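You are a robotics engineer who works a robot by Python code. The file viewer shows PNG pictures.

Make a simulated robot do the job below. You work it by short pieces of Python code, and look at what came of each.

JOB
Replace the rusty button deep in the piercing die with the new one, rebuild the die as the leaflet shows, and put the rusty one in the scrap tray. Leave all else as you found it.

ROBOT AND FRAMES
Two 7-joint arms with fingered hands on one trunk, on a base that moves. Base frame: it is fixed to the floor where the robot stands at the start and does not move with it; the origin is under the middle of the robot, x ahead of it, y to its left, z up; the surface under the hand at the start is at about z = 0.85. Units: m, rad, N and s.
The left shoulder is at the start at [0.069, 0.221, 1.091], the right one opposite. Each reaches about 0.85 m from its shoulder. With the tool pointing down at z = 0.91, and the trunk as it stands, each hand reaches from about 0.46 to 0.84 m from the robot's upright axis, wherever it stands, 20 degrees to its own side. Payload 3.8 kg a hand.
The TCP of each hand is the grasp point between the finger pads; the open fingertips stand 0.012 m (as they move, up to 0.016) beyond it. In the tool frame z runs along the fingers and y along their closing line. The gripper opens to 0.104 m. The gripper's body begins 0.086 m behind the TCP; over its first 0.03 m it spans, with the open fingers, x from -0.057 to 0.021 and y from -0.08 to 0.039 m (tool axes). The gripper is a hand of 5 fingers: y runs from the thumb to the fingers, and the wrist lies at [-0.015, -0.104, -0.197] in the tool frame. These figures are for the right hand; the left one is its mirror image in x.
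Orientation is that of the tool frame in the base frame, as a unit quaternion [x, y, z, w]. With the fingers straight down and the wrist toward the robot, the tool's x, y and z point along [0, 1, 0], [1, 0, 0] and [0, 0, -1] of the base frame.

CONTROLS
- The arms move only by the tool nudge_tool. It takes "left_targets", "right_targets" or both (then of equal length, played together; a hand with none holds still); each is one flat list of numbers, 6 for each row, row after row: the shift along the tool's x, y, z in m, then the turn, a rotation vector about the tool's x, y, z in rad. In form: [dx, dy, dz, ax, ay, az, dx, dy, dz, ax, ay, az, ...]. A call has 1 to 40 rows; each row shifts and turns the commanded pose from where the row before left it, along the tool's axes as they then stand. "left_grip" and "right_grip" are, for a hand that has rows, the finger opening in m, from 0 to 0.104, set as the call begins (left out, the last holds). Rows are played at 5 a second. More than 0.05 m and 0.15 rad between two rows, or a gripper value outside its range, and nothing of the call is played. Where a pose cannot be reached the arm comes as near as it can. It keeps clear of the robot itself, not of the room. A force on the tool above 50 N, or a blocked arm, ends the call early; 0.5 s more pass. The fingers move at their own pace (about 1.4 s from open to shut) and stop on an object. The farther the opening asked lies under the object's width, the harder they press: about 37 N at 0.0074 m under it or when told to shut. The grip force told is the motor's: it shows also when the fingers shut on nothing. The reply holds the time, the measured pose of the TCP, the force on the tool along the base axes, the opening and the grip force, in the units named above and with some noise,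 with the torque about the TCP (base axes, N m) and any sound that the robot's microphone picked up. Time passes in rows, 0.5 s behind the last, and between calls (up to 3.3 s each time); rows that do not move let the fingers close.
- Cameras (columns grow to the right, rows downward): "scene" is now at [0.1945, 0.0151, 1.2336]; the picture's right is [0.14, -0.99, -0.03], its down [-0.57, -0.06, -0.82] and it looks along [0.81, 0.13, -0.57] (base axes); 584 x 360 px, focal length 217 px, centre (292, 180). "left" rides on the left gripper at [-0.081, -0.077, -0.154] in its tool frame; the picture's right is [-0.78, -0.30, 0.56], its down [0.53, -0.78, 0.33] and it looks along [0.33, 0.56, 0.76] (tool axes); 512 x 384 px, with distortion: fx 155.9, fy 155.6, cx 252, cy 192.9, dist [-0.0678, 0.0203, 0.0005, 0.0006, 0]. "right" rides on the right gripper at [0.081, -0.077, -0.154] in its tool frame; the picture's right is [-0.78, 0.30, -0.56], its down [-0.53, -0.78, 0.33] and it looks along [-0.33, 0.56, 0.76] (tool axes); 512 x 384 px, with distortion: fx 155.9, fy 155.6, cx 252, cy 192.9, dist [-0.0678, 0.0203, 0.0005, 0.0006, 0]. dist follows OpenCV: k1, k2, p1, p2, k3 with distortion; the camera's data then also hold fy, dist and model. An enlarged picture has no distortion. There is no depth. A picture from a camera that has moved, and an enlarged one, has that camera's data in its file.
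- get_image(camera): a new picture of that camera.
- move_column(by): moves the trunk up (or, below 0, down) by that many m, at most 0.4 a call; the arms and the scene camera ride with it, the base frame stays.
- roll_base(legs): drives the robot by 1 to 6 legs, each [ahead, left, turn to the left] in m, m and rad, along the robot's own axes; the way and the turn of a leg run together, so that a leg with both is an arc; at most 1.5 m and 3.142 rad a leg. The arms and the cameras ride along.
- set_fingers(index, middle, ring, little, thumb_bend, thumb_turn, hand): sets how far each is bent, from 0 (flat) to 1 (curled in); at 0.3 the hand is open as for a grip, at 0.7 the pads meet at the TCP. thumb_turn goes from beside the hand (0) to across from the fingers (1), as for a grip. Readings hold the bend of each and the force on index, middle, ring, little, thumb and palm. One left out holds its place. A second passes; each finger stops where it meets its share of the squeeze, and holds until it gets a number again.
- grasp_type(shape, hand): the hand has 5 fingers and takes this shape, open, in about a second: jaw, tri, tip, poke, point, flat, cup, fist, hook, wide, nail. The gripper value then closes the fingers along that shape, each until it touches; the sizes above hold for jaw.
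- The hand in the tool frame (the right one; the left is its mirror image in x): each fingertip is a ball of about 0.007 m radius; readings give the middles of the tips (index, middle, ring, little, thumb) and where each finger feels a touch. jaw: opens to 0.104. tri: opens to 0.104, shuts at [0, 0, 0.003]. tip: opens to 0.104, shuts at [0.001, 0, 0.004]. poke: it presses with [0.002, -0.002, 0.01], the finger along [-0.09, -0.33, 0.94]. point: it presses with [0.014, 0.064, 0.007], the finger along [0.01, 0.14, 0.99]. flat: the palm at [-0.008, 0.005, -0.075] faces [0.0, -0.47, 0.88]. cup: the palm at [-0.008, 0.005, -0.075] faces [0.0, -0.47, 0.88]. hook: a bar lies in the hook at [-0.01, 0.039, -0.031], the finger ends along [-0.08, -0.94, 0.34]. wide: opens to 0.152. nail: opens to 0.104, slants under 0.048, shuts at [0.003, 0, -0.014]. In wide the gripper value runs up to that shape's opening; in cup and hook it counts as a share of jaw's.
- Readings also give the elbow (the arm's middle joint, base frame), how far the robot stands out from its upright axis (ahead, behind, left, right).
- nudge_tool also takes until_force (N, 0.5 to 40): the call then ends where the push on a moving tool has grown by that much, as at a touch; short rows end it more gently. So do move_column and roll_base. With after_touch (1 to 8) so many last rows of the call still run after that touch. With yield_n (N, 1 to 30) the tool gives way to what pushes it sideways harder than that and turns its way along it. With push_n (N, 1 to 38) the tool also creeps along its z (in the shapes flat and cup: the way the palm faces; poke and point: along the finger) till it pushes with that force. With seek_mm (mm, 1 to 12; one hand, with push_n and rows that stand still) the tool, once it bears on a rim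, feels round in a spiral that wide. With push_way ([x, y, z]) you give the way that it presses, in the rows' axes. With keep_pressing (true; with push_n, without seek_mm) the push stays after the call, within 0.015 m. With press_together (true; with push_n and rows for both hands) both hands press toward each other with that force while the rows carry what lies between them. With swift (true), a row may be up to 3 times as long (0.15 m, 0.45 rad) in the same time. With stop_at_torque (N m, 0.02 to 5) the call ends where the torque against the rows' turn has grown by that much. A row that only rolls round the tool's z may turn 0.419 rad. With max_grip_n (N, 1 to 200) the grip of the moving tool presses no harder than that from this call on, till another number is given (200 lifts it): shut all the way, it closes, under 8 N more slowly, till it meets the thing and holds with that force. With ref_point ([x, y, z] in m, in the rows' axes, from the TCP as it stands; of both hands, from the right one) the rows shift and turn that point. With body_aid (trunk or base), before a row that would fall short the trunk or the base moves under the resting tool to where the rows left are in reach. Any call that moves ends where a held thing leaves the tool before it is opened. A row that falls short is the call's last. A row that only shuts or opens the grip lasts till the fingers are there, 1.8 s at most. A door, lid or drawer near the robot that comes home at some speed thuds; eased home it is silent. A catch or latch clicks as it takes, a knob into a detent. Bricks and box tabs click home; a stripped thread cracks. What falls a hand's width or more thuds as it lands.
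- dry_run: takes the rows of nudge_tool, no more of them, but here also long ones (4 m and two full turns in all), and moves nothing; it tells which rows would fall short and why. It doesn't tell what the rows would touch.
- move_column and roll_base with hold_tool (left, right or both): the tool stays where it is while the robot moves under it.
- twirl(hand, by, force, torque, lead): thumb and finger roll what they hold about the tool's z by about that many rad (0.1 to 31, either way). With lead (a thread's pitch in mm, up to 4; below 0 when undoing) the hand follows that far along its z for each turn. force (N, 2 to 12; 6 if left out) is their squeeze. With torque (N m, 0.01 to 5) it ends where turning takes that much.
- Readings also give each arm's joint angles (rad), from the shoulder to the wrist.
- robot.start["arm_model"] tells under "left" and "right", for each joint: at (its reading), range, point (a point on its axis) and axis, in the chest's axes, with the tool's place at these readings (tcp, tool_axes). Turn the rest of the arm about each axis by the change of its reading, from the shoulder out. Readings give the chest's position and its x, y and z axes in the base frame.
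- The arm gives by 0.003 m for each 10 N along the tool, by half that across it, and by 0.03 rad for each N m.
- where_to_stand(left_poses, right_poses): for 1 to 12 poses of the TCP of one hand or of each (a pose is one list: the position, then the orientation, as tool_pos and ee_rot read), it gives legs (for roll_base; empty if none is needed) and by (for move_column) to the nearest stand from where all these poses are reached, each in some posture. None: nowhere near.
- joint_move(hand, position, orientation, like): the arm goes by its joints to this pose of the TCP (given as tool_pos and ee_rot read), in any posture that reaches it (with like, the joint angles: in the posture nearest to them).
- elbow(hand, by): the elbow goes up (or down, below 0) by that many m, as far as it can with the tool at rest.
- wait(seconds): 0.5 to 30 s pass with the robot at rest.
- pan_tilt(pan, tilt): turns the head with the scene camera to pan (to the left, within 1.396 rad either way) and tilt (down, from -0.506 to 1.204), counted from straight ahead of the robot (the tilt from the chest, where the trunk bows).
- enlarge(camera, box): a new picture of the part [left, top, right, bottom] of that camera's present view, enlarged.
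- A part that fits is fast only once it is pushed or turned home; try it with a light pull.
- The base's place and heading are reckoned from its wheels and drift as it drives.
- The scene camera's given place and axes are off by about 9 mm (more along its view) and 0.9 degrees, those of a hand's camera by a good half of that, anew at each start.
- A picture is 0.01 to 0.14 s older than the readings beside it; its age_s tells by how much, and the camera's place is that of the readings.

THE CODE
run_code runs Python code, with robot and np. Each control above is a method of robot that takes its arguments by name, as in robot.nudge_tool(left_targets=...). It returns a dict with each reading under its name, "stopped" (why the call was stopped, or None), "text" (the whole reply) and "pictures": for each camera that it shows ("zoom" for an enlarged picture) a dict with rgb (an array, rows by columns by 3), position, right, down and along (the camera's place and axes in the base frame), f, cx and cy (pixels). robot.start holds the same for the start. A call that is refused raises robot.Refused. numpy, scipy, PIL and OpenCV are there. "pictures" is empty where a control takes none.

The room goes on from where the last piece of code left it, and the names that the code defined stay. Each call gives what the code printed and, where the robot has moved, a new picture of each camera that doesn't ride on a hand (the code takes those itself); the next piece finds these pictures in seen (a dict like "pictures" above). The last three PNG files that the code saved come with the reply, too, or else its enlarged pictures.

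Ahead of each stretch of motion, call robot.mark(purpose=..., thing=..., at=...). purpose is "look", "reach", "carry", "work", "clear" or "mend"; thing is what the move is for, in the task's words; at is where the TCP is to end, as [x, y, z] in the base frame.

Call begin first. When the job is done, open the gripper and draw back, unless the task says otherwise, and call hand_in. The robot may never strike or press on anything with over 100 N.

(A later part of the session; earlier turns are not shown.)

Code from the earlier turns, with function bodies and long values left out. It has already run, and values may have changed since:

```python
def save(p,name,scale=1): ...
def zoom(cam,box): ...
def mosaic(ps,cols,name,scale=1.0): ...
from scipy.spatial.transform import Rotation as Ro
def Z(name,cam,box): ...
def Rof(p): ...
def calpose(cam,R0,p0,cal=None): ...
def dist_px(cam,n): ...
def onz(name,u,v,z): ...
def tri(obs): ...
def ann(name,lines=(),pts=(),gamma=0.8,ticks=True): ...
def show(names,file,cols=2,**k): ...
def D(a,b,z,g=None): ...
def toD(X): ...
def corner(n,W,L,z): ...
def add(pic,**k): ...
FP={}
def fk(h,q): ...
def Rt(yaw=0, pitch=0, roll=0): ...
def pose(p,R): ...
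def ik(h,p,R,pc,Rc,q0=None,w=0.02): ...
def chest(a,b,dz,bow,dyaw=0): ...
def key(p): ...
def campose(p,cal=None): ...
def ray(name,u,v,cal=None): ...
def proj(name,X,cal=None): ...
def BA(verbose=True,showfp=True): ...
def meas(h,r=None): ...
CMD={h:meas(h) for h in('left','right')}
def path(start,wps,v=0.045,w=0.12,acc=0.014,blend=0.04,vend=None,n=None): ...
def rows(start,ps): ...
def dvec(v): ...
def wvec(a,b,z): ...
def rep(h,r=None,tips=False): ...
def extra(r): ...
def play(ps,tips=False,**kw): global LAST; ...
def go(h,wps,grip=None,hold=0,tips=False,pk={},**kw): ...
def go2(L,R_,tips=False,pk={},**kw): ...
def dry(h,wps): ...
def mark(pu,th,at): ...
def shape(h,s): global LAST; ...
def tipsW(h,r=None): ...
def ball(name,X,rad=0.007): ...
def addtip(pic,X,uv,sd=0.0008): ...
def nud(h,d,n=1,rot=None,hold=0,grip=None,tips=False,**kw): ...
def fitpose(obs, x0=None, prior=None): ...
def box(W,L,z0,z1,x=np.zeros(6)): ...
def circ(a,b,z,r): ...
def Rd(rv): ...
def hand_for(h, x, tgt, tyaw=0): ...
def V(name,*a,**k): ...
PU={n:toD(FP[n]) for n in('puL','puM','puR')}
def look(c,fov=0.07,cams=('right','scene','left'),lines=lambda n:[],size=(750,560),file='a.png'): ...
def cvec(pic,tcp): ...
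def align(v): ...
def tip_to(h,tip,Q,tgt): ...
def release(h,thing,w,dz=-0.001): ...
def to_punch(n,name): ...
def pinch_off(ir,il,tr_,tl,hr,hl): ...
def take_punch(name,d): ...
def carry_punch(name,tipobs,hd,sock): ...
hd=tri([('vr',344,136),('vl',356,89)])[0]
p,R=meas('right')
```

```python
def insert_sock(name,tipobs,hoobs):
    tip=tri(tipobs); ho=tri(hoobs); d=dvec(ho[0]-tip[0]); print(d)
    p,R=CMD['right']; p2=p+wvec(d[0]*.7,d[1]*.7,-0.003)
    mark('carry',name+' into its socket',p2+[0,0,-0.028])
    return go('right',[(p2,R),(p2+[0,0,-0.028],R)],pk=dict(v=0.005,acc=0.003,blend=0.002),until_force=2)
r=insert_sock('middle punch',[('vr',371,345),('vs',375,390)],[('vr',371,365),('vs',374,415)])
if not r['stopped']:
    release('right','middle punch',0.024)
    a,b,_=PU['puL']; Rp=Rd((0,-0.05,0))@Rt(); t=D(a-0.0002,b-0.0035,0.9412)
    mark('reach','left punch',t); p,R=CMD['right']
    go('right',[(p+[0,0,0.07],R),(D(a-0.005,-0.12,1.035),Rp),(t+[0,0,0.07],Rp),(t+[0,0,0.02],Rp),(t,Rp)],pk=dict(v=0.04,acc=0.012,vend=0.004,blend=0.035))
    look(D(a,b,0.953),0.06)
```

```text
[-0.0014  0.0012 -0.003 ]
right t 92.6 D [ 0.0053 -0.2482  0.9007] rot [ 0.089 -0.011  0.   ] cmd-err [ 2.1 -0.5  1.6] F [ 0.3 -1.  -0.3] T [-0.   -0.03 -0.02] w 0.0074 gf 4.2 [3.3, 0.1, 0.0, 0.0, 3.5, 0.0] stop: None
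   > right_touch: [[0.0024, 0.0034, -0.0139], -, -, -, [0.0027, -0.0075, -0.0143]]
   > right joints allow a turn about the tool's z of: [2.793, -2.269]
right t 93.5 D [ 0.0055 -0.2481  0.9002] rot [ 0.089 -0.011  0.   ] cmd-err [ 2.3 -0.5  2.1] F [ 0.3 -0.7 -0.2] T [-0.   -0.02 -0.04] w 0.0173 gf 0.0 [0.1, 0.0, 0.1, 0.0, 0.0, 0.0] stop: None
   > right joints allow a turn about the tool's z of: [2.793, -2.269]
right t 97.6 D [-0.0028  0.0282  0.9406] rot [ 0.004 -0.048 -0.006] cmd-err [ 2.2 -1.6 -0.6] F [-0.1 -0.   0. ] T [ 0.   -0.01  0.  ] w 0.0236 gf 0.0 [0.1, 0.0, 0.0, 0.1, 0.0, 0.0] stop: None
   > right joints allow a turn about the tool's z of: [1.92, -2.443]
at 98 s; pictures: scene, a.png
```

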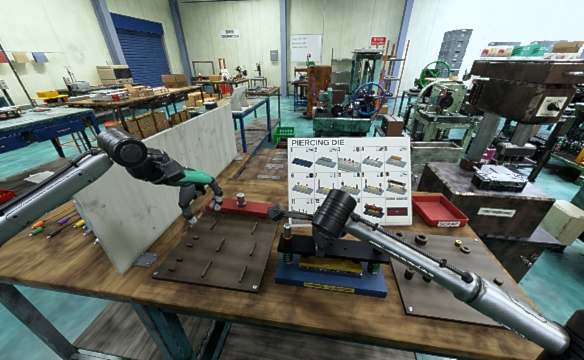

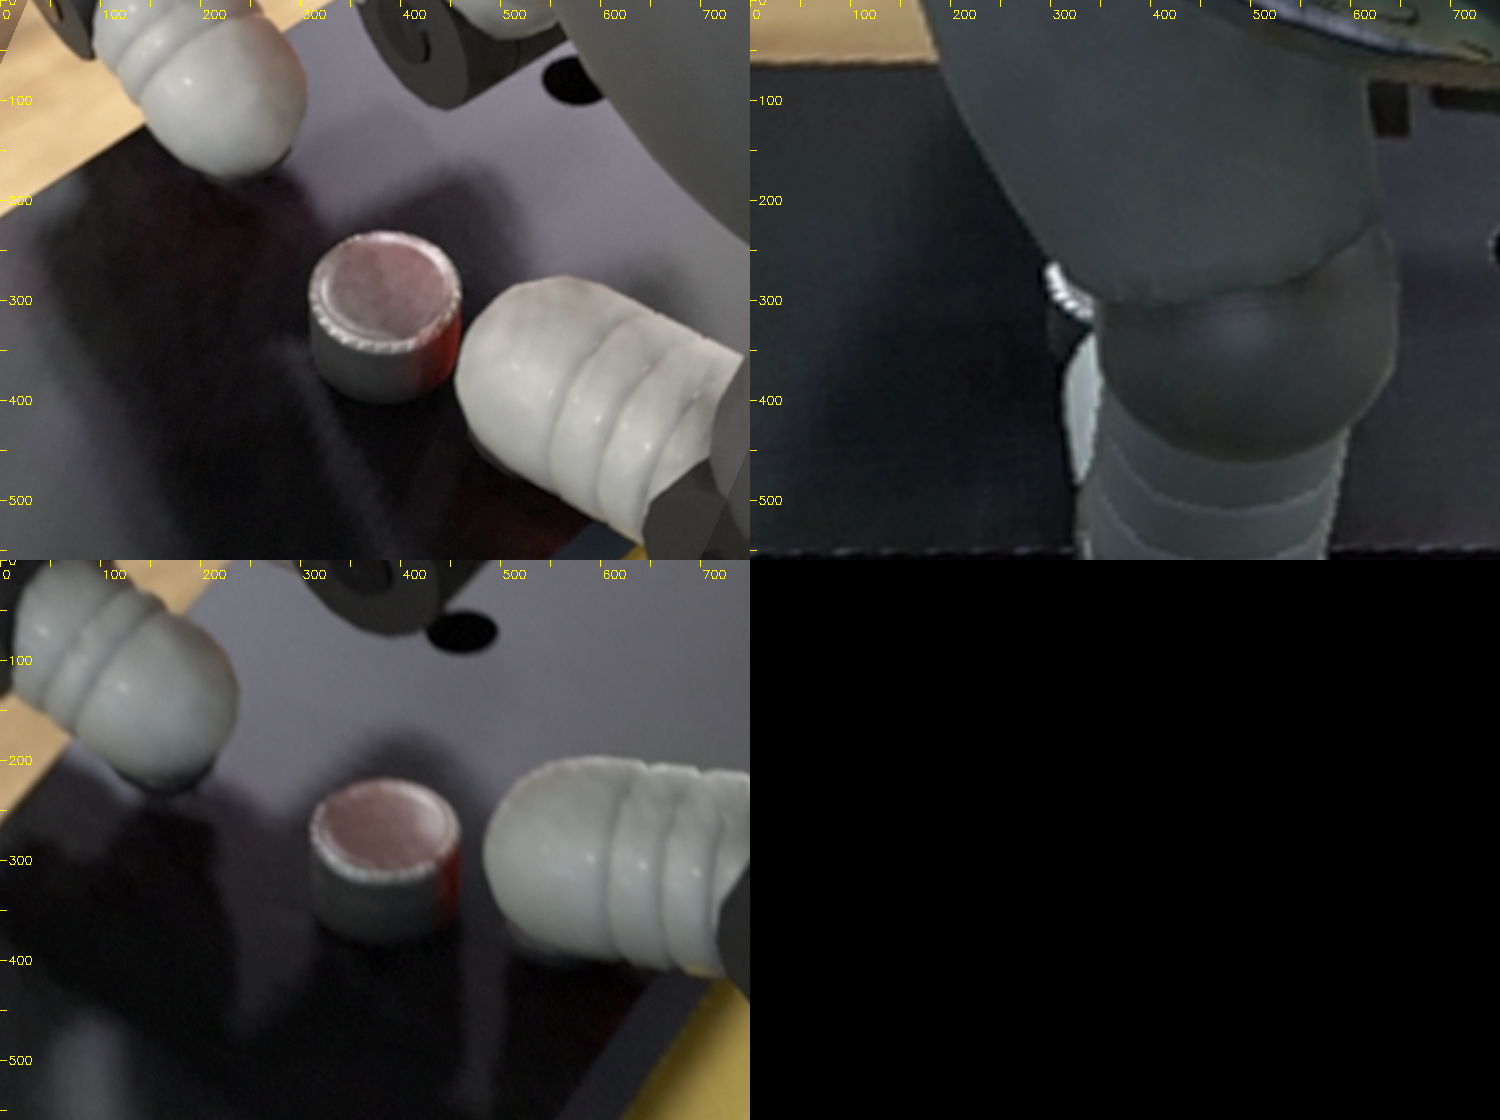

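```python
d=pinch_off((226,97),(157,141),(553,376),(583,294),(386,286),(385,265))
mark('reach','left punch',CMD['right'][0]+wvec(d[0],d[1],0))
nud('right',(d[0]*.9,d[1]*.9,-0.0003),2)
nud('right',(0,0,-0.0003),1,hold=4,grip=0.0,max_grip_n=3,push_n=2.5,tips=True)
mark('carry','left punch',CMD['right'][0]+[0,0,0.025])
nud('right',(0,0,0.025),5)
look(tipsW('right')[[0,4]].mean(0)-[0,0,0.012],0.08)
```

```text
head - pinch [-0.0032  0.0024 -0.0021]
right t 98.4 D [-0.0055  0.0311  0.9419] rot [ 0.004 -0.052 -0.003] cmd-err [ 2.4 -0.9  1. ] F [0.4 0.8 0.3] T [-0.02  0.02  0.03] w 0.0236 gf 0.1 [0.0, 0.0, 0.1, 0.0, 0.1, 0.0] stop: None
   > right joints allow a turn about the tool's z of: [1.92, -2.443]
right t 101.2 D [-0.0061  0.0314  0.94  ] rot [ 0.004 -0.048 -0.003] cmd-err [ 1.8 -0.7 -0.6] F [ 0.1 -0.5  1.4] T [ 0.02 -0.    0.05] w 0.0082 gf 3.5 [3.7, 0.0, 0.0, 0.1, 3.5, 0.0] stop: None
   tips [[0.0039, 0.01, -0.0142], [-0.0082, -0.0038, -0.0534], [-0.0247, -0.0061, -0.0603], [-0.038, -0.0072, -0.0651], [0.0013, -0.0127, -0.0155]] bend [0.75, 0.97, 0.98, 0.99, 0.5, 1.0] q [1.157, 0.363, -1.189, 1.712, 0.478, -1.522, 1.15] elbow [-0.2571 -0.2796  1.0703]
   > left_mean force: [0.05, 0.15, -0.06]
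   > right_mean force: [0.56, -0.41, 3.05]
   > right_touch: [[0.0033, 0.0049, -0.0132], -, -, -, [0.0032, -0.0072, -0.0138]]
   > right joints allow a turn about the tool's z of: [1.92, -2.443]
right t 102.6 D [-0.0077  0.0313  0.9544] rot [ 0.004 -0.048 -0.003] cmd-err [ -1.6  -0.1 -10.6] F [ 0.4 -0.2 -0.5] T [-0.01  0.01  0.04] w 0.0 gf 0.5 [0.0, 0.0, 0.1, 0.0, 0.1, 0.0] stop: stopped in row 5 (right hand): the held thing left the tool; the commanded pose is now the measured one
   > right joints allow a turn about the tool's z of: [1.92, -2.618]
   > stopped in row 5 (right hand): the held thing left the tool; the commanded pose is now the measured one
at 103 s; pictures: scene, a.png
```

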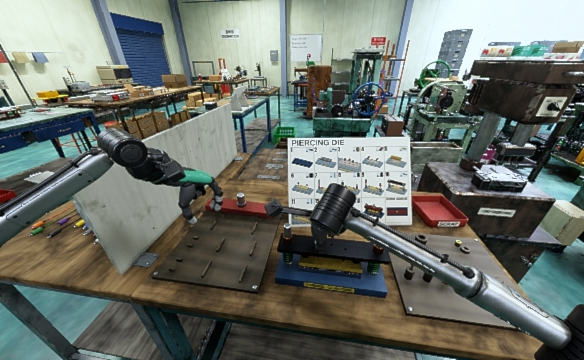

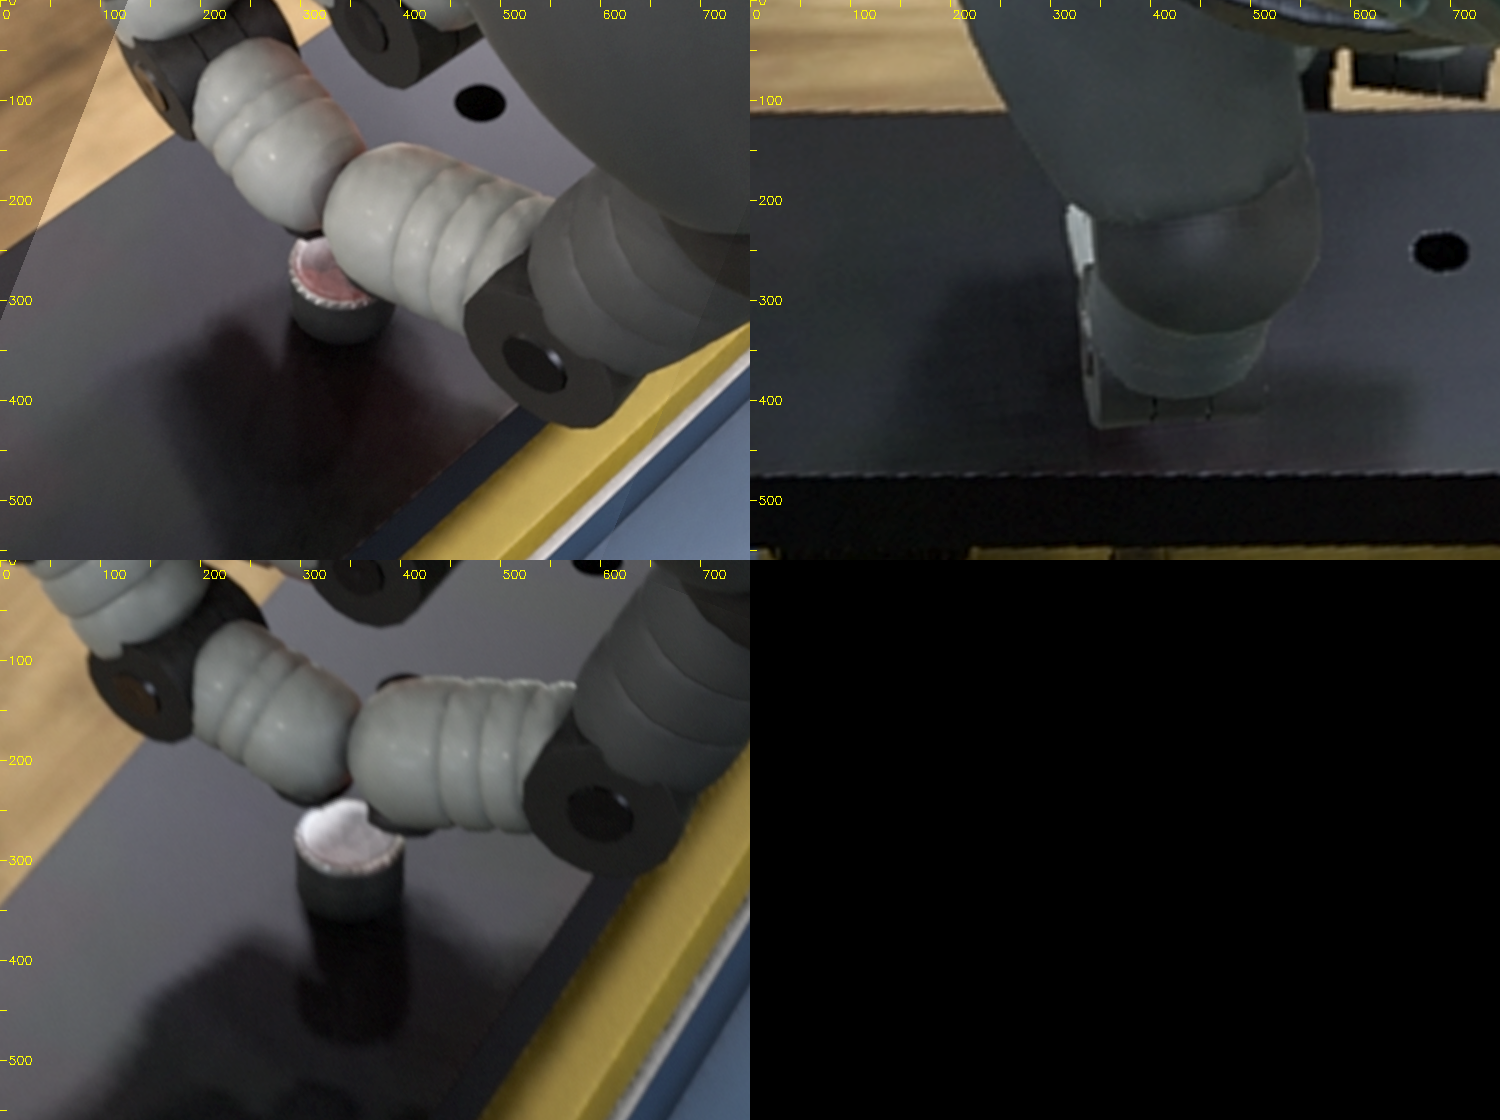

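```python
a,b,_=PU['puL']
mark('mend','left punch',D(a,b-0.001,0.975))
go('right',[(D(a,b-0.001,0.975),Rt())],pk=dict(v=0.012,acc=0.008))
shape('right','tip')
go('right',[(D(a,b-0.001,0.969),Rt())],grip=0.024,hold=4,tips=True)
T=tipsW('right'); look(T[[0,4]].mean(0)-[0,0,0.004],0.07,lines=lambda n:[ball(n,x) for x in T[[0,4]]])
```

```text
right t 103.6 D [-0.0056  0.0319  0.9753] rot [-0.003  0.002 -0.001] cmd-err [-0.8 -0.4  0.3] F [-0.4  0.2  1.2] T [ 0.01  0.   -0.01] w 0.0 gf 3.6 [0.0, 0.0, 0.0, 0.0, 0.0, 0.0] stop: None
   > right joints allow a turn about the tool's z of: [1.745, -2.443]
right t 104.5 D [-0.0055  0.032   0.9752] rot [-0.003  0.002 -0.001] cmd-err [-0.7 -0.4  0.2] F [-0.1  0.3  0.3] T [-0.01  0.04 -0.03] w 0.0932 gf 0.0 [0.0, 0.0, 0.0, 0.1, 0.0, 0.1] stop: None
   tips [[-0.0002, 0.056, 0.0025], [-0.0086, -0.0041, -0.0481], [-0.025, -0.0074, -0.056], [-0.0357, -0.0072, -0.065], [0.0014, -0.0571, 0.0017]] bend [0.33, 0.93, 0.96, 0.97, 0.32, 0.97] q [1.215, 0.326, -1.129, 1.682, 0.567, -1.609, 1.093] elbow [-0.2505 -0.2684  1.0873]
right t 106.2 D [-0.0045  0.0306  0.9706] rot [-0.003  0.002 -0.001] cmd-err [ 0.3 -1.7  1.6] F [ 0.1  1.1 -0.3] T [-0.    0.01  0.01] w 0.0275 gf 2.8 [0.0, 0.0, 0.1, 0.0, 0.0, 0.0] stop: None
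   tips [[-0.0006, 0.0198, 0.0046], [-0.0086, -0.0041, -0.0481], [-0.0257, -0.007, -0.0563], [-0.0362, -0.0073, -0.0622], [-0.0003, -0.0202, 0.0031]] bend [0.6, 0.93, 0.95, 0.97, 0.6, 1.0] q [1.206, 0.33, -1.133, 1.679, 0.56, -1.599, 1.094] elbow [-0.2514 -0.2675  1.0819]
   > left_mean force: [-0.05, -0.08, -0.16]
   > right_mean force: [0.01, -0.09, 0.03]
   > right joints allow a turn about the tool's z of: [1.745, -2.443]
at 106 s; pictures: scene, a.png
```

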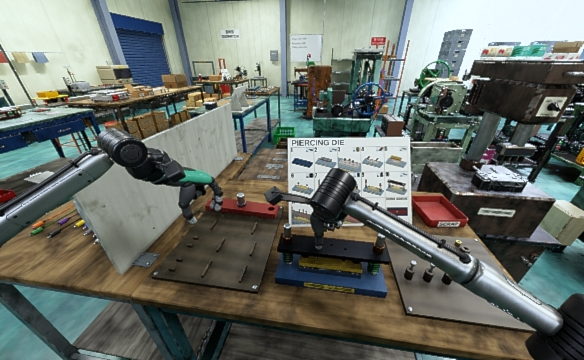

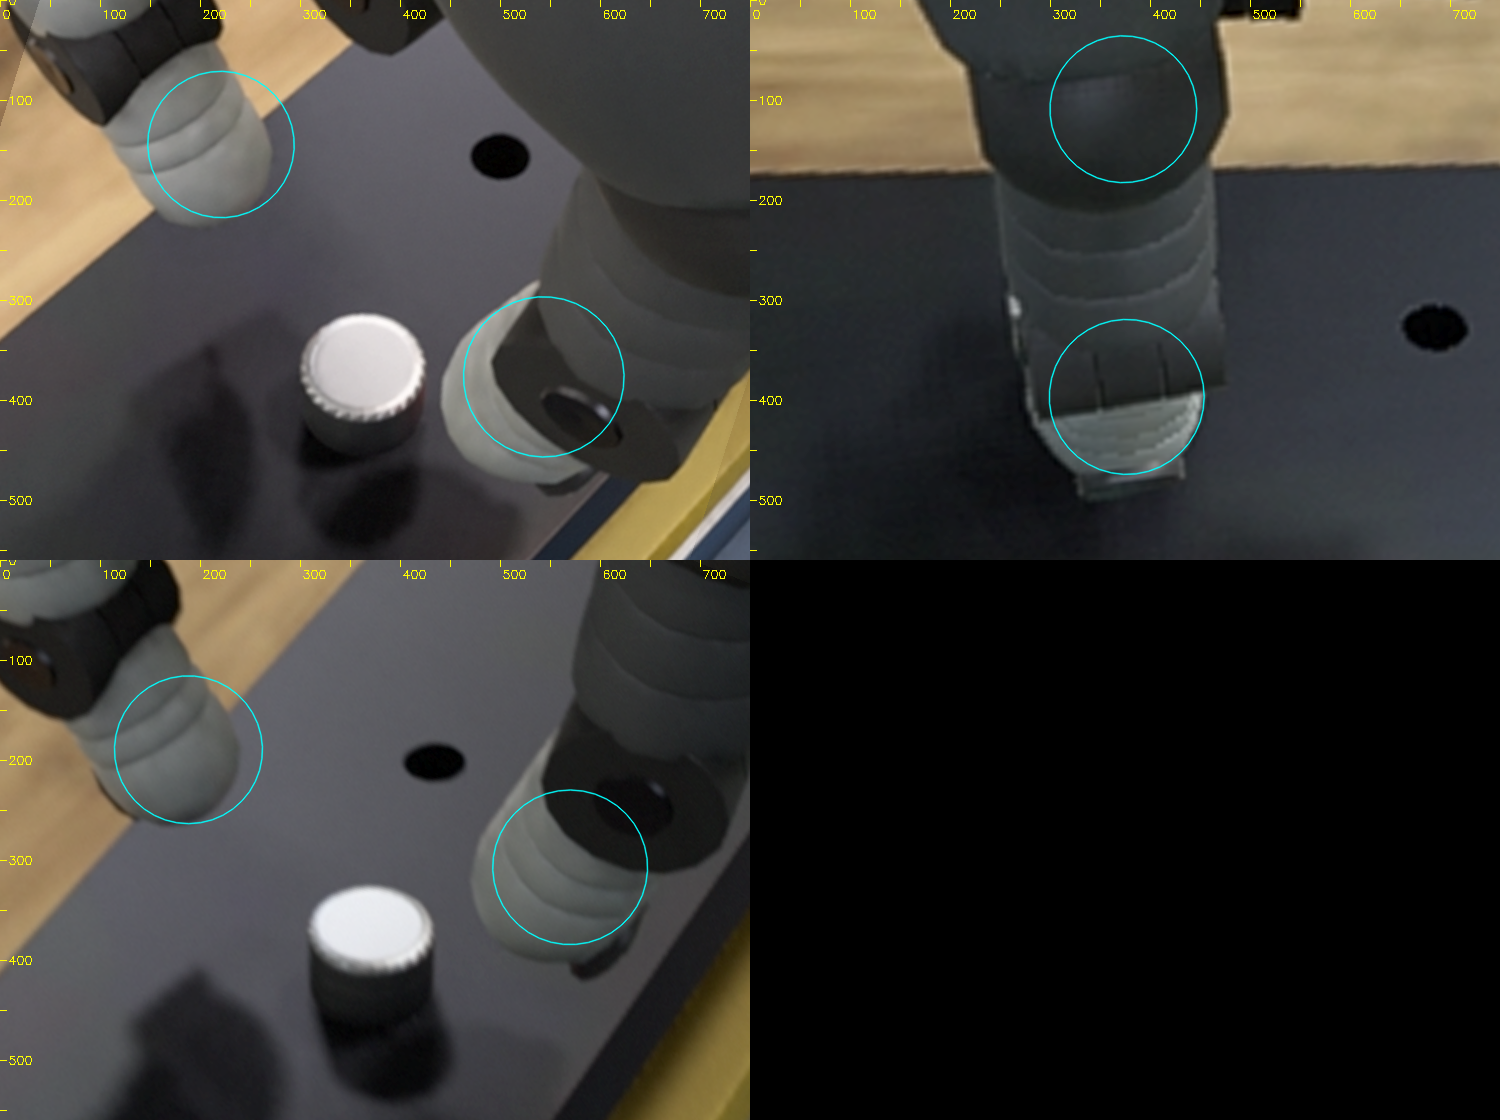

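```python
d=pinch_off((200,155),(172,198),(528,397),(553,322),(363,362),(371,364))
p,R=CMD['right']; p2=p+wvec(d[0],d[1],-0.006)
mark('mend','left punch',p2+[0,0,-0.007])
go('right',[(p2,R),(p2+[0,0,-0.011],R)],pk=dict(v=0.003,acc=0.003,vend=0.0008,blend=0.002),until_force=2.5,tips=True)
look(D(a,b,0.954),0.06)
```

```text
head - pinch [-0.0025  0.0021 -0.0104]
right t 107.9 D [-0.0073  0.0343  0.959 ] rot [-0.002  0.001 -0.001] cmd-err [-0.  -0.1  7. ] F [-0.4  0.3  0.6] T [-0.01 -0.01  0.  ] w 0.0238 gf 0.0 [0.8, 0.0, 0.0, 0.0, 0.5, 0.0] stop: stopped in row 6 (right hand): the force on the tool changed by as much as was asked; the commanded pose now lies on the row's line, as far along as the tool got
   tips [[-0.0003, 0.0188, 0.0038], [-0.0087, -0.0044, -0.0472], [-0.0252, -0.0065, -0.0552], [-0.0362, -0.0078, -0.0619], [-0.0003, -0.0202, 0.0031]] bend [0.6, 0.93, 0.95, 0.96, 0.61, 1.0] q [1.187, 0.326, -1.143, 1.679, 0.543, -1.585, 1.103] elbow [-0.2515 -0.2685  1.0759]
   > right_touch: [[0.0031, 0.0217, 0.0125], -, -, -, [0.0019, -0.0239, 0.0121]]
   > right joints allow a turn about the tool's z of: [1.745, -2.443]
   > stopped in row 6 (right hand): the force on the tool changed by as much as was asked; the commanded pose now lies on the row's line, as far along as the tool got
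at 108 s; pictures: scene, a.png
```

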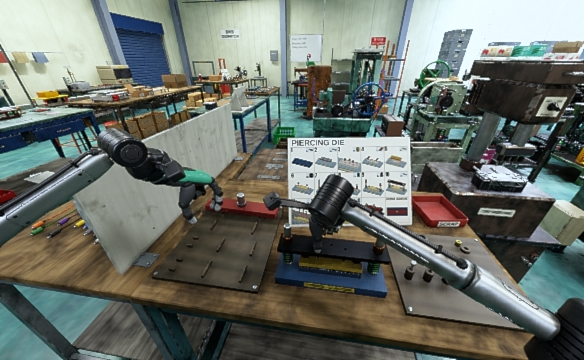

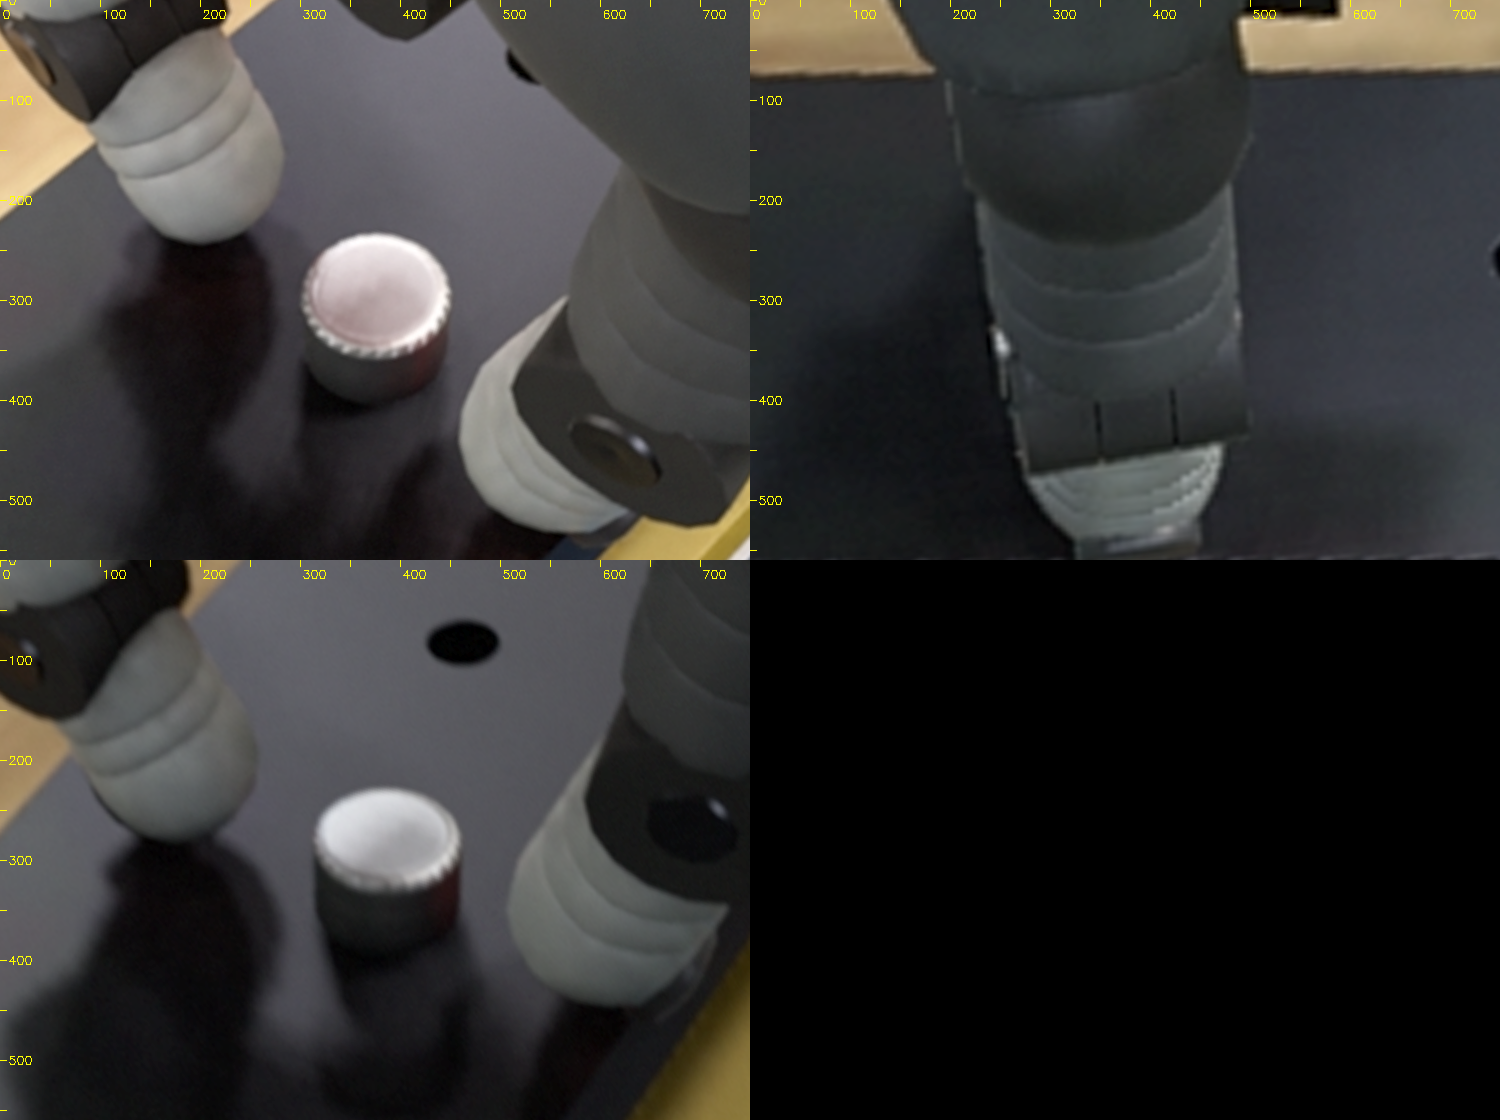

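```python
for nm,o in dict(index=[('vr',203,166),('vl',177,203)],thumb=[('vr',556,437),('vl',603,352)],head=[('vr',377,290),('vl',388,274)],hole=[('vl',463,82),('vs',779,262)]).items():
    X,e=tri(o); print(nm,toD(X),e)
print(toD(onz('vl',463,82,0.947)))
ls=[circ(-0.0053,0.0337,z,0.006) for z in(0.9470,0.9545)]
hd=toD(tri([('vr',377,290),('vl',388,274)])[0]); ls=[circ(hd[0],hd[1],hd[2]-dz,0.006) for dz in(0.0007,0.008)]
mosaic([ann('vr',lines=ls),ann('vl',lines=ls)],2,'a.png')
```

```text
index [0.0114 0.0364 0.9578] [0.0002 0.0002]
thumb [-0.0265  0.0371  0.9587] [0.0001 0.0001]
head [-0.0072  0.0358  0.9576] [0. 0.]
hole [0.004  0.0003 0.9471] [0. 0.]
[0.0041 0.0002 0.947 ]
at 108 s; pictures: a.png
```

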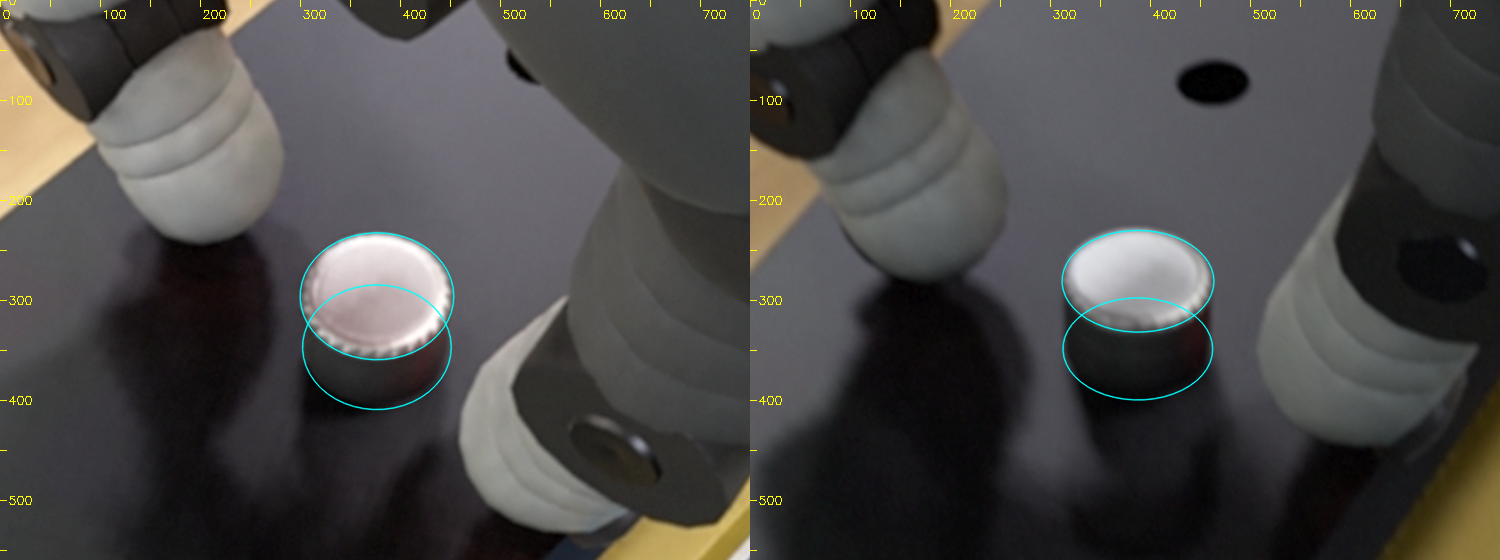

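```python
mark('mend','left punch',CMD['right'][0]+[0,0,0.012])
nud('right',(0.0003,-0.0006,0),1,hold=4,grip=0.0,max_grip_n=5,push_n=3,tips=True)
nud('right',(0,0,0.012),6,tips=True)
look(tipsW('right')[[0,4]].mean(0)-[0,0,0.008],0.07)
```

```text
right t 109.9 D [-0.006   0.0323  0.9591] rot [ 0.     0.    -0.001] cmd-err [ 1.  -1.4  0.1] F [2.4 0.3 2.5] T [-0.01 -0.03 -0.02] w 0.0068 gf 4.9 [7.6, 0.0, 0.1, 0.0, 4.2, 0.0] stop: None
   tips [[0.0009, 0.0082, 0.0043], [-0.0092, -0.0034, -0.0539], [-0.0249, -0.0071, -0.0619], [-0.0368, -0.0082, -0.0668], [-0.0007, -0.0138, 0.003]] bend [0.68, 0.98, 1.0, 1.0, 0.65, 1.0] q [1.187, 0.33, -1.141, 1.679, 0.541, -1.583, 1.101] elbow [-0.2515 -0.2685  1.0759]
   > left_mean force: [-0.13, -0.11, -0.1]
   > right_mean force: [1.99, -0.41, 3.09]
   > right_touch: [[0.0022, 0.0047, 0.0071], -, -, -, [-0.0002, -0.0082, 0.0047]]
   > right joints allow a turn about the tool's z of: [1.745, -2.443]
right t 111.5 D [-0.0054  0.0325  0.966 ] rot [-0.002  0.001 -0.001] cmd-err [ 0.7  0.2 -5.1] F [0.5 0.5 0.2] T [ 0.   -0.01 -0.02] w 0.0056 gf 5.0 [0.0, 0.0, 0.1, 0.0, 0.0, 0.0] stop: stopped in row 6 (right hand): the held thing left the tool; the commanded pose is now the measured one
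   tips [[0.0019, 0.003, 0.0029], [-0.0083, -0.0025, -0.0567], [-0.0243, -0.0052, -0.064], [-0.0363, -0.0064, -0.0695], [0.0, -0.0092, 0.0023]] bend [0.71, 1.0, 1.0, 1.0, 0.67, 1.0] q [1.194, 0.326, -1.134, 1.681, 0.548, -1.595, 1.096] elbow [-0.2542 -0.2664  1.0783]
   > right joints allow a turn about the tool's z of: [1.745, -2.443]
   > stopped in row 6 (right hand): the held thing left the tool; the commanded pose is now the measured one
at 111 s; pictures: scene, a.png
```

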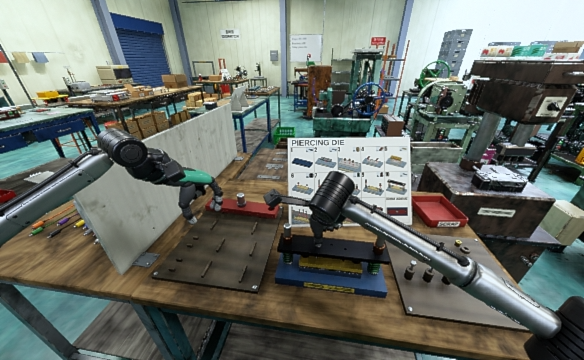

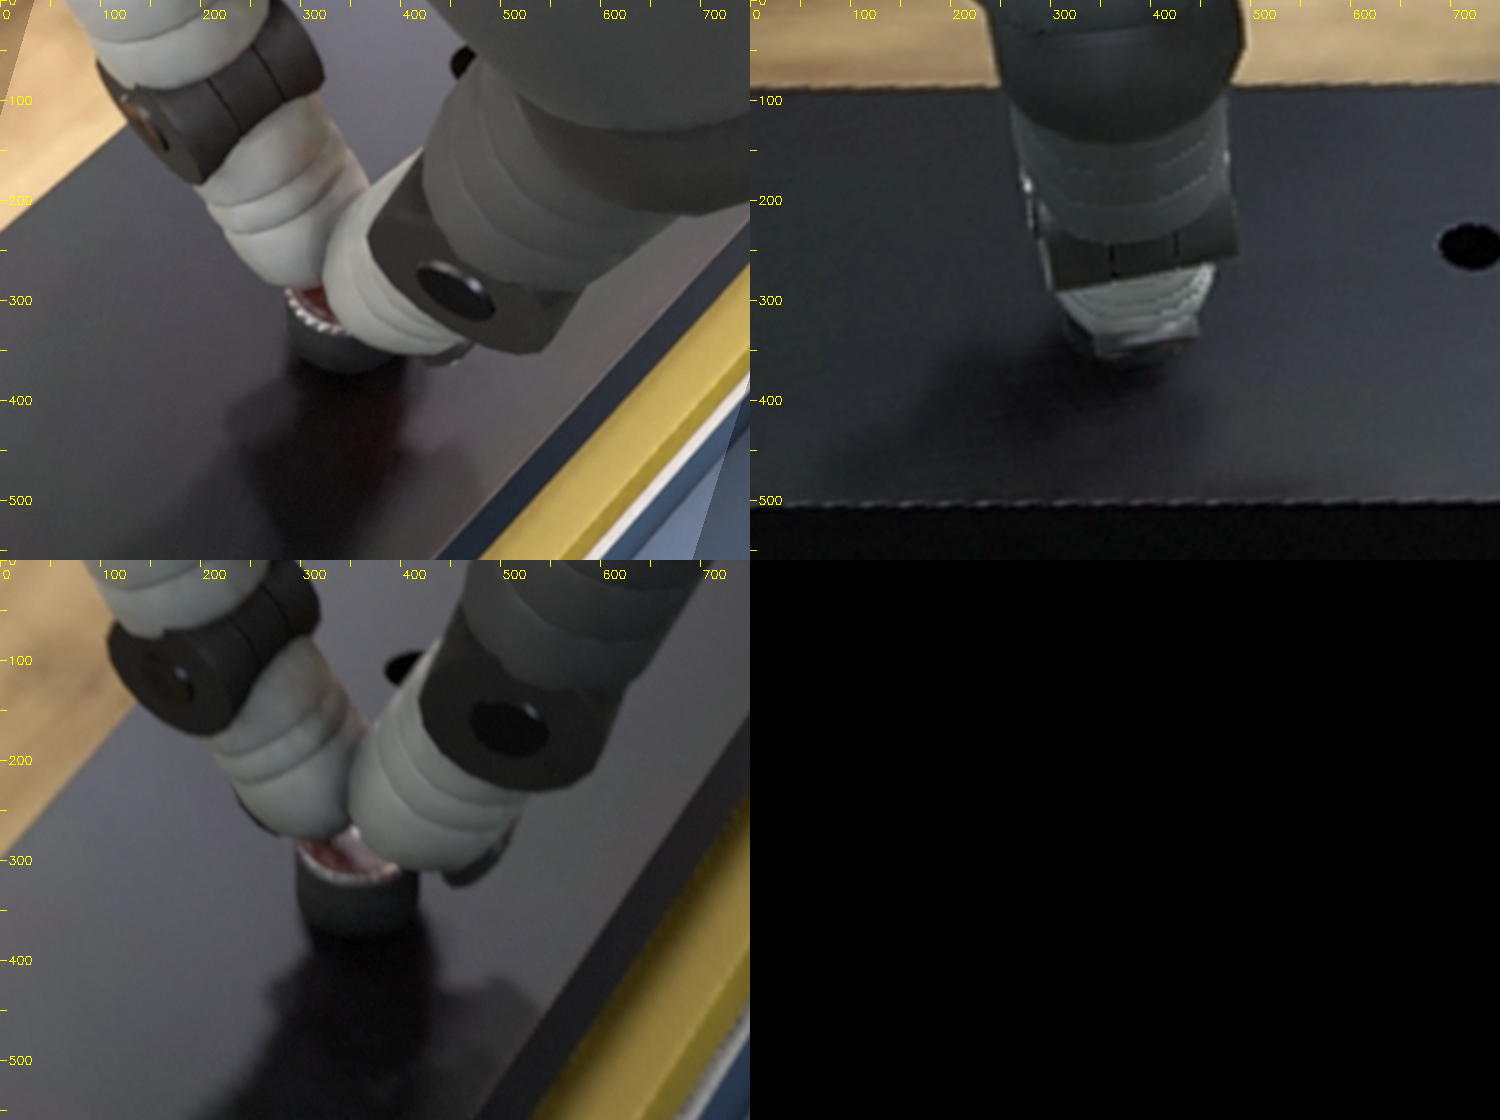

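```python
a,b=-0.0056,0.0335
mark('mend','left punch',D(a,b-0.003,0.941))
go('right',[(D(a,b-0.002,0.975),Rt())],pk=dict(v=0.012,acc=0.008),grip=0.024)
shape('right','nail')
go('right',[(D(a+0.0005,b-0.003,0.972),Rt())],grip=0.024,hold=3,max_grip_n=10)
go('right',[(D(a+0.0005,b-0.003,0.9415),Rt())],pk=dict(v=0.012,acc=0.006,vend=0.003),tips=True)
look(D(a,b,0.953),0.06)
```

```text
right t 112.3 D [-0.0064  0.0321  0.9747] rot [-0.003  0.002 -0.001] cmd-err [-0.8  0.6 -0.3] F [0.5 0.1 0.5] T [ 0.03 -0.   -0.02] w 0.0226 gf 0.0 [0.0, 0.0, 0.0, 0.0, 0.0, 0.0] stop: None
   > right joints allow a turn about the tool's z of: [1.745, -2.443]
right t 113.2 D [-0.0064  0.0322  0.9747] rot [-0.003  0.002 -0.001] cmd-err [-0.8  0.7 -0.3] F [0.  0.9 0.2] T [-0.02 -0.01  0.02] w 0.1032 gf 0.0 [0.1, 0.0, 0.1, 0.0, 0.0, 0.0] stop: None
   tips [[-0.0002, 0.058, 0.0016], [-0.0081, -0.004, -0.0473], [-0.025, -0.0068, -0.0568], [-0.0355, -0.0073, -0.0623], [-0.0002, -0.0582, 0.0024]] bend [0.3, 0.93, 0.95, 0.96, 0.3, 0.97] q [1.206, 0.325, -1.122, 1.688, 0.559, -1.614, 1.091] elbow [-0.2518 -0.2625  1.0826]
right t 114.6 D [-0.0072  0.0317  0.9724] rot [-0.003  0.002 -0.001] cmd-err [-2.1  1.2  0.4] F [-0.3  0.4 -0.6] T [-0.02  0.   -0.03] w 0.0346 gf 0.0 [0.0, 0.0, 0.0, 0.0, 0.0, 0.0] stop: None
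   > left_mean force: [0.07, 0.0, -0.24]
   > right_mean force: [0.05, 0.18, -0.06]
   > right joints allow a turn about the tool's z of: [1.745, -2.443]
right t 116.0 D [-0.0064  0.0305  0.9408] rot [-0.003  0.002 -0.001] cmd-err [-1.3  0.  -0.7] F [-0.2  0.4  0.7] T [-0.03  0.02  0.01] w 0.025 gf 0.1 [0.0, 0.0, 0.0, 0.0, 0.0, 0.0] stop: None
   tips [[0.0021, 0.0192, -0.0142], [-0.0081, -0.004, -0.0473], [-0.025, -0.0068, -0.0568], [-0.0355, -0.0073, -0.0623], [0.0017, -0.0204, -0.0152]] bend [0.71, 0.93, 0.95, 0.96, 0.5, 1.0] q [1.152, 0.337, -1.15, 1.674, 0.513, -1.555, 1.103] elbow [-0.2595 -0.2668  1.0679]
   > right joints allow a turn about the tool's z of: [1.745, -2.443]
at 116 s; pictures: scene, a.png
```

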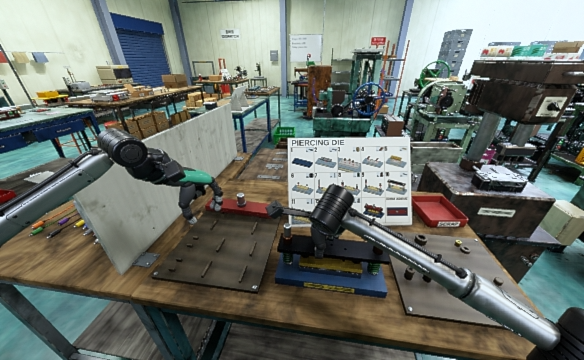

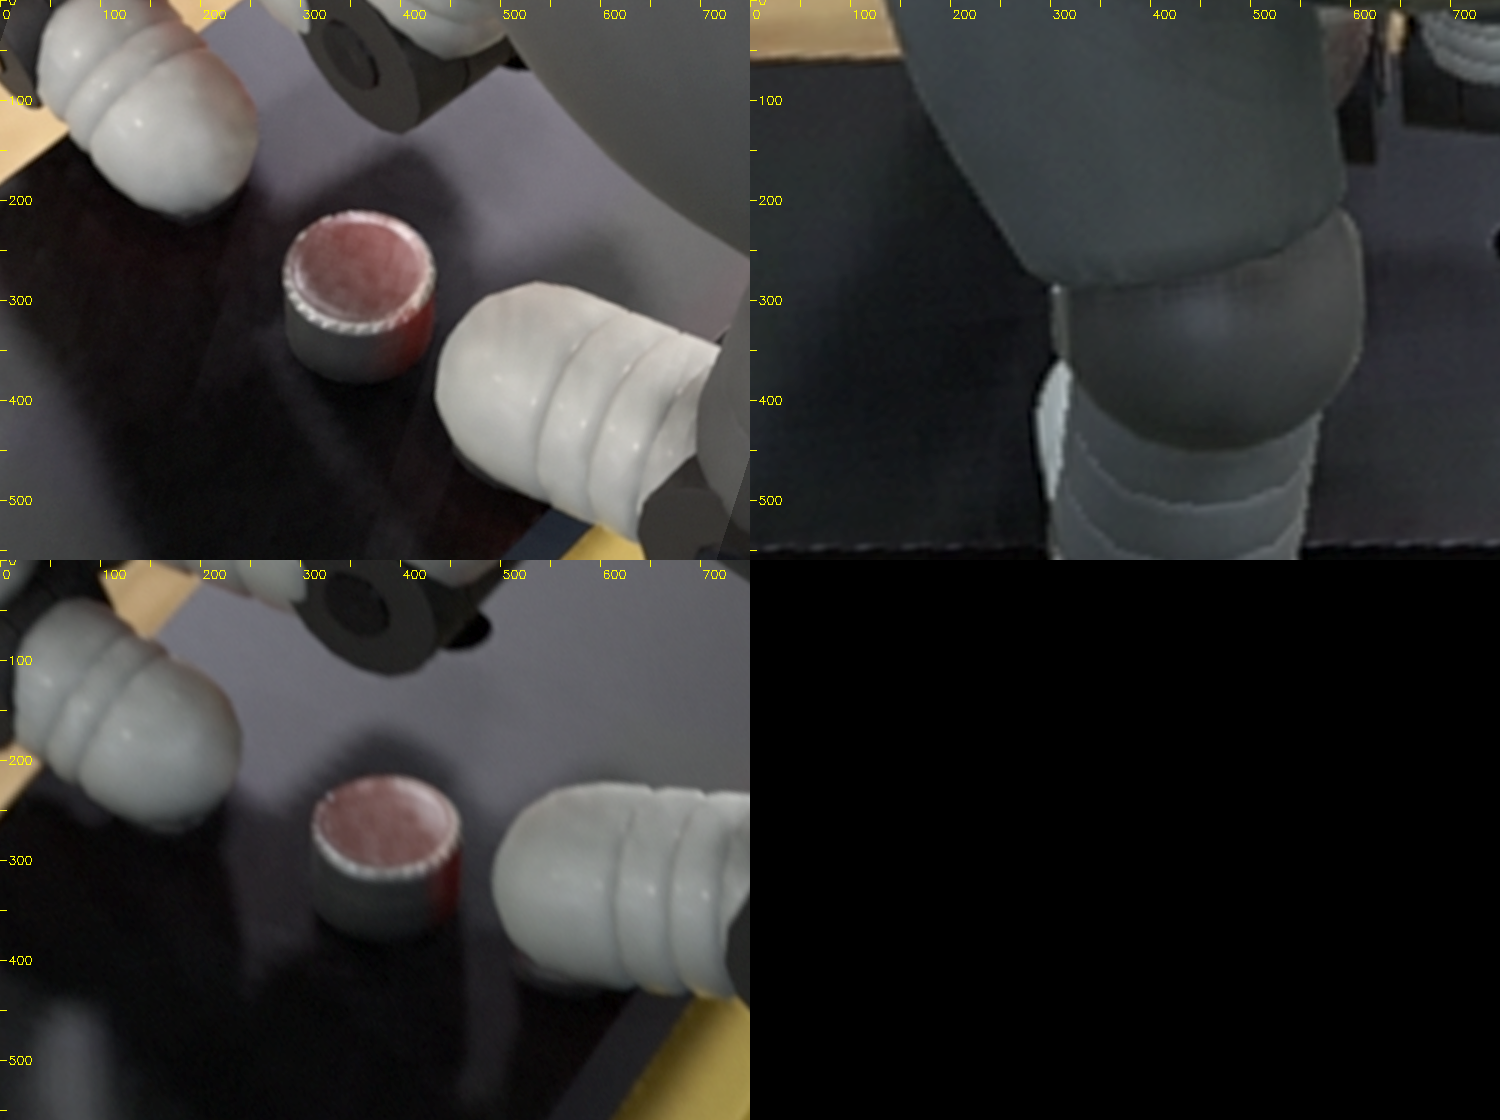

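```python
d=pinch_off((177,137),(158,189),(534,382),(594,324),(360,267),(387,264))
mark('mend','left punch',CMD['right'][0])
nud('right',(d[0]+0.0012,d[1]*.8,-0.0005),1,hold=4,grip=0.0075,max_grip_n=5,push_n=3,tips=True)
look(D(a,b,0.953),0.05)
```

```text
head - pinch [-0.0016  0.0003  0.    ]
right t 118.8 D [-0.0063  0.0309  0.9403] rot [ 0.     0.    -0.001] cmd-err [-0.8  0.1 -0.7] F [0.8 0.4 2.5] T [ 0.03 -0.06 -0.02] w 0.0078 gf 3.6 [5.9, 0.0, 0.0, 0.0, 4.3, 0.1] stop: None
   tips [[0.0037, 0.0092, -0.0131], [-0.0086, -0.0036, -0.0528], [-0.0245, -0.0058, -0.0598], [-0.0381, -0.0069, -0.0659], [0.0029, -0.0129, -0.0164]] bend [0.75, 0.97, 0.98, 0.99, 0.5, 1.0] q [1.148, 0.335, -1.15, 1.674, 0.508, -1.552, 1.103] elbow [-0.2591 -0.2698  1.0675]
   > left_mean force: [0.12, 0.18, -0.02]
   > right_mean force: [0.2, -0.17, 3.17]
   > right_touch: [[0.0038, 0.0071, -0.0096], -, -, -, [0.0028, -0.008, -0.0136]]
   > right joints allow a turn about the tool's z of: [1.745, -2.443]
at 119 s; pictures: scene, a.png
```

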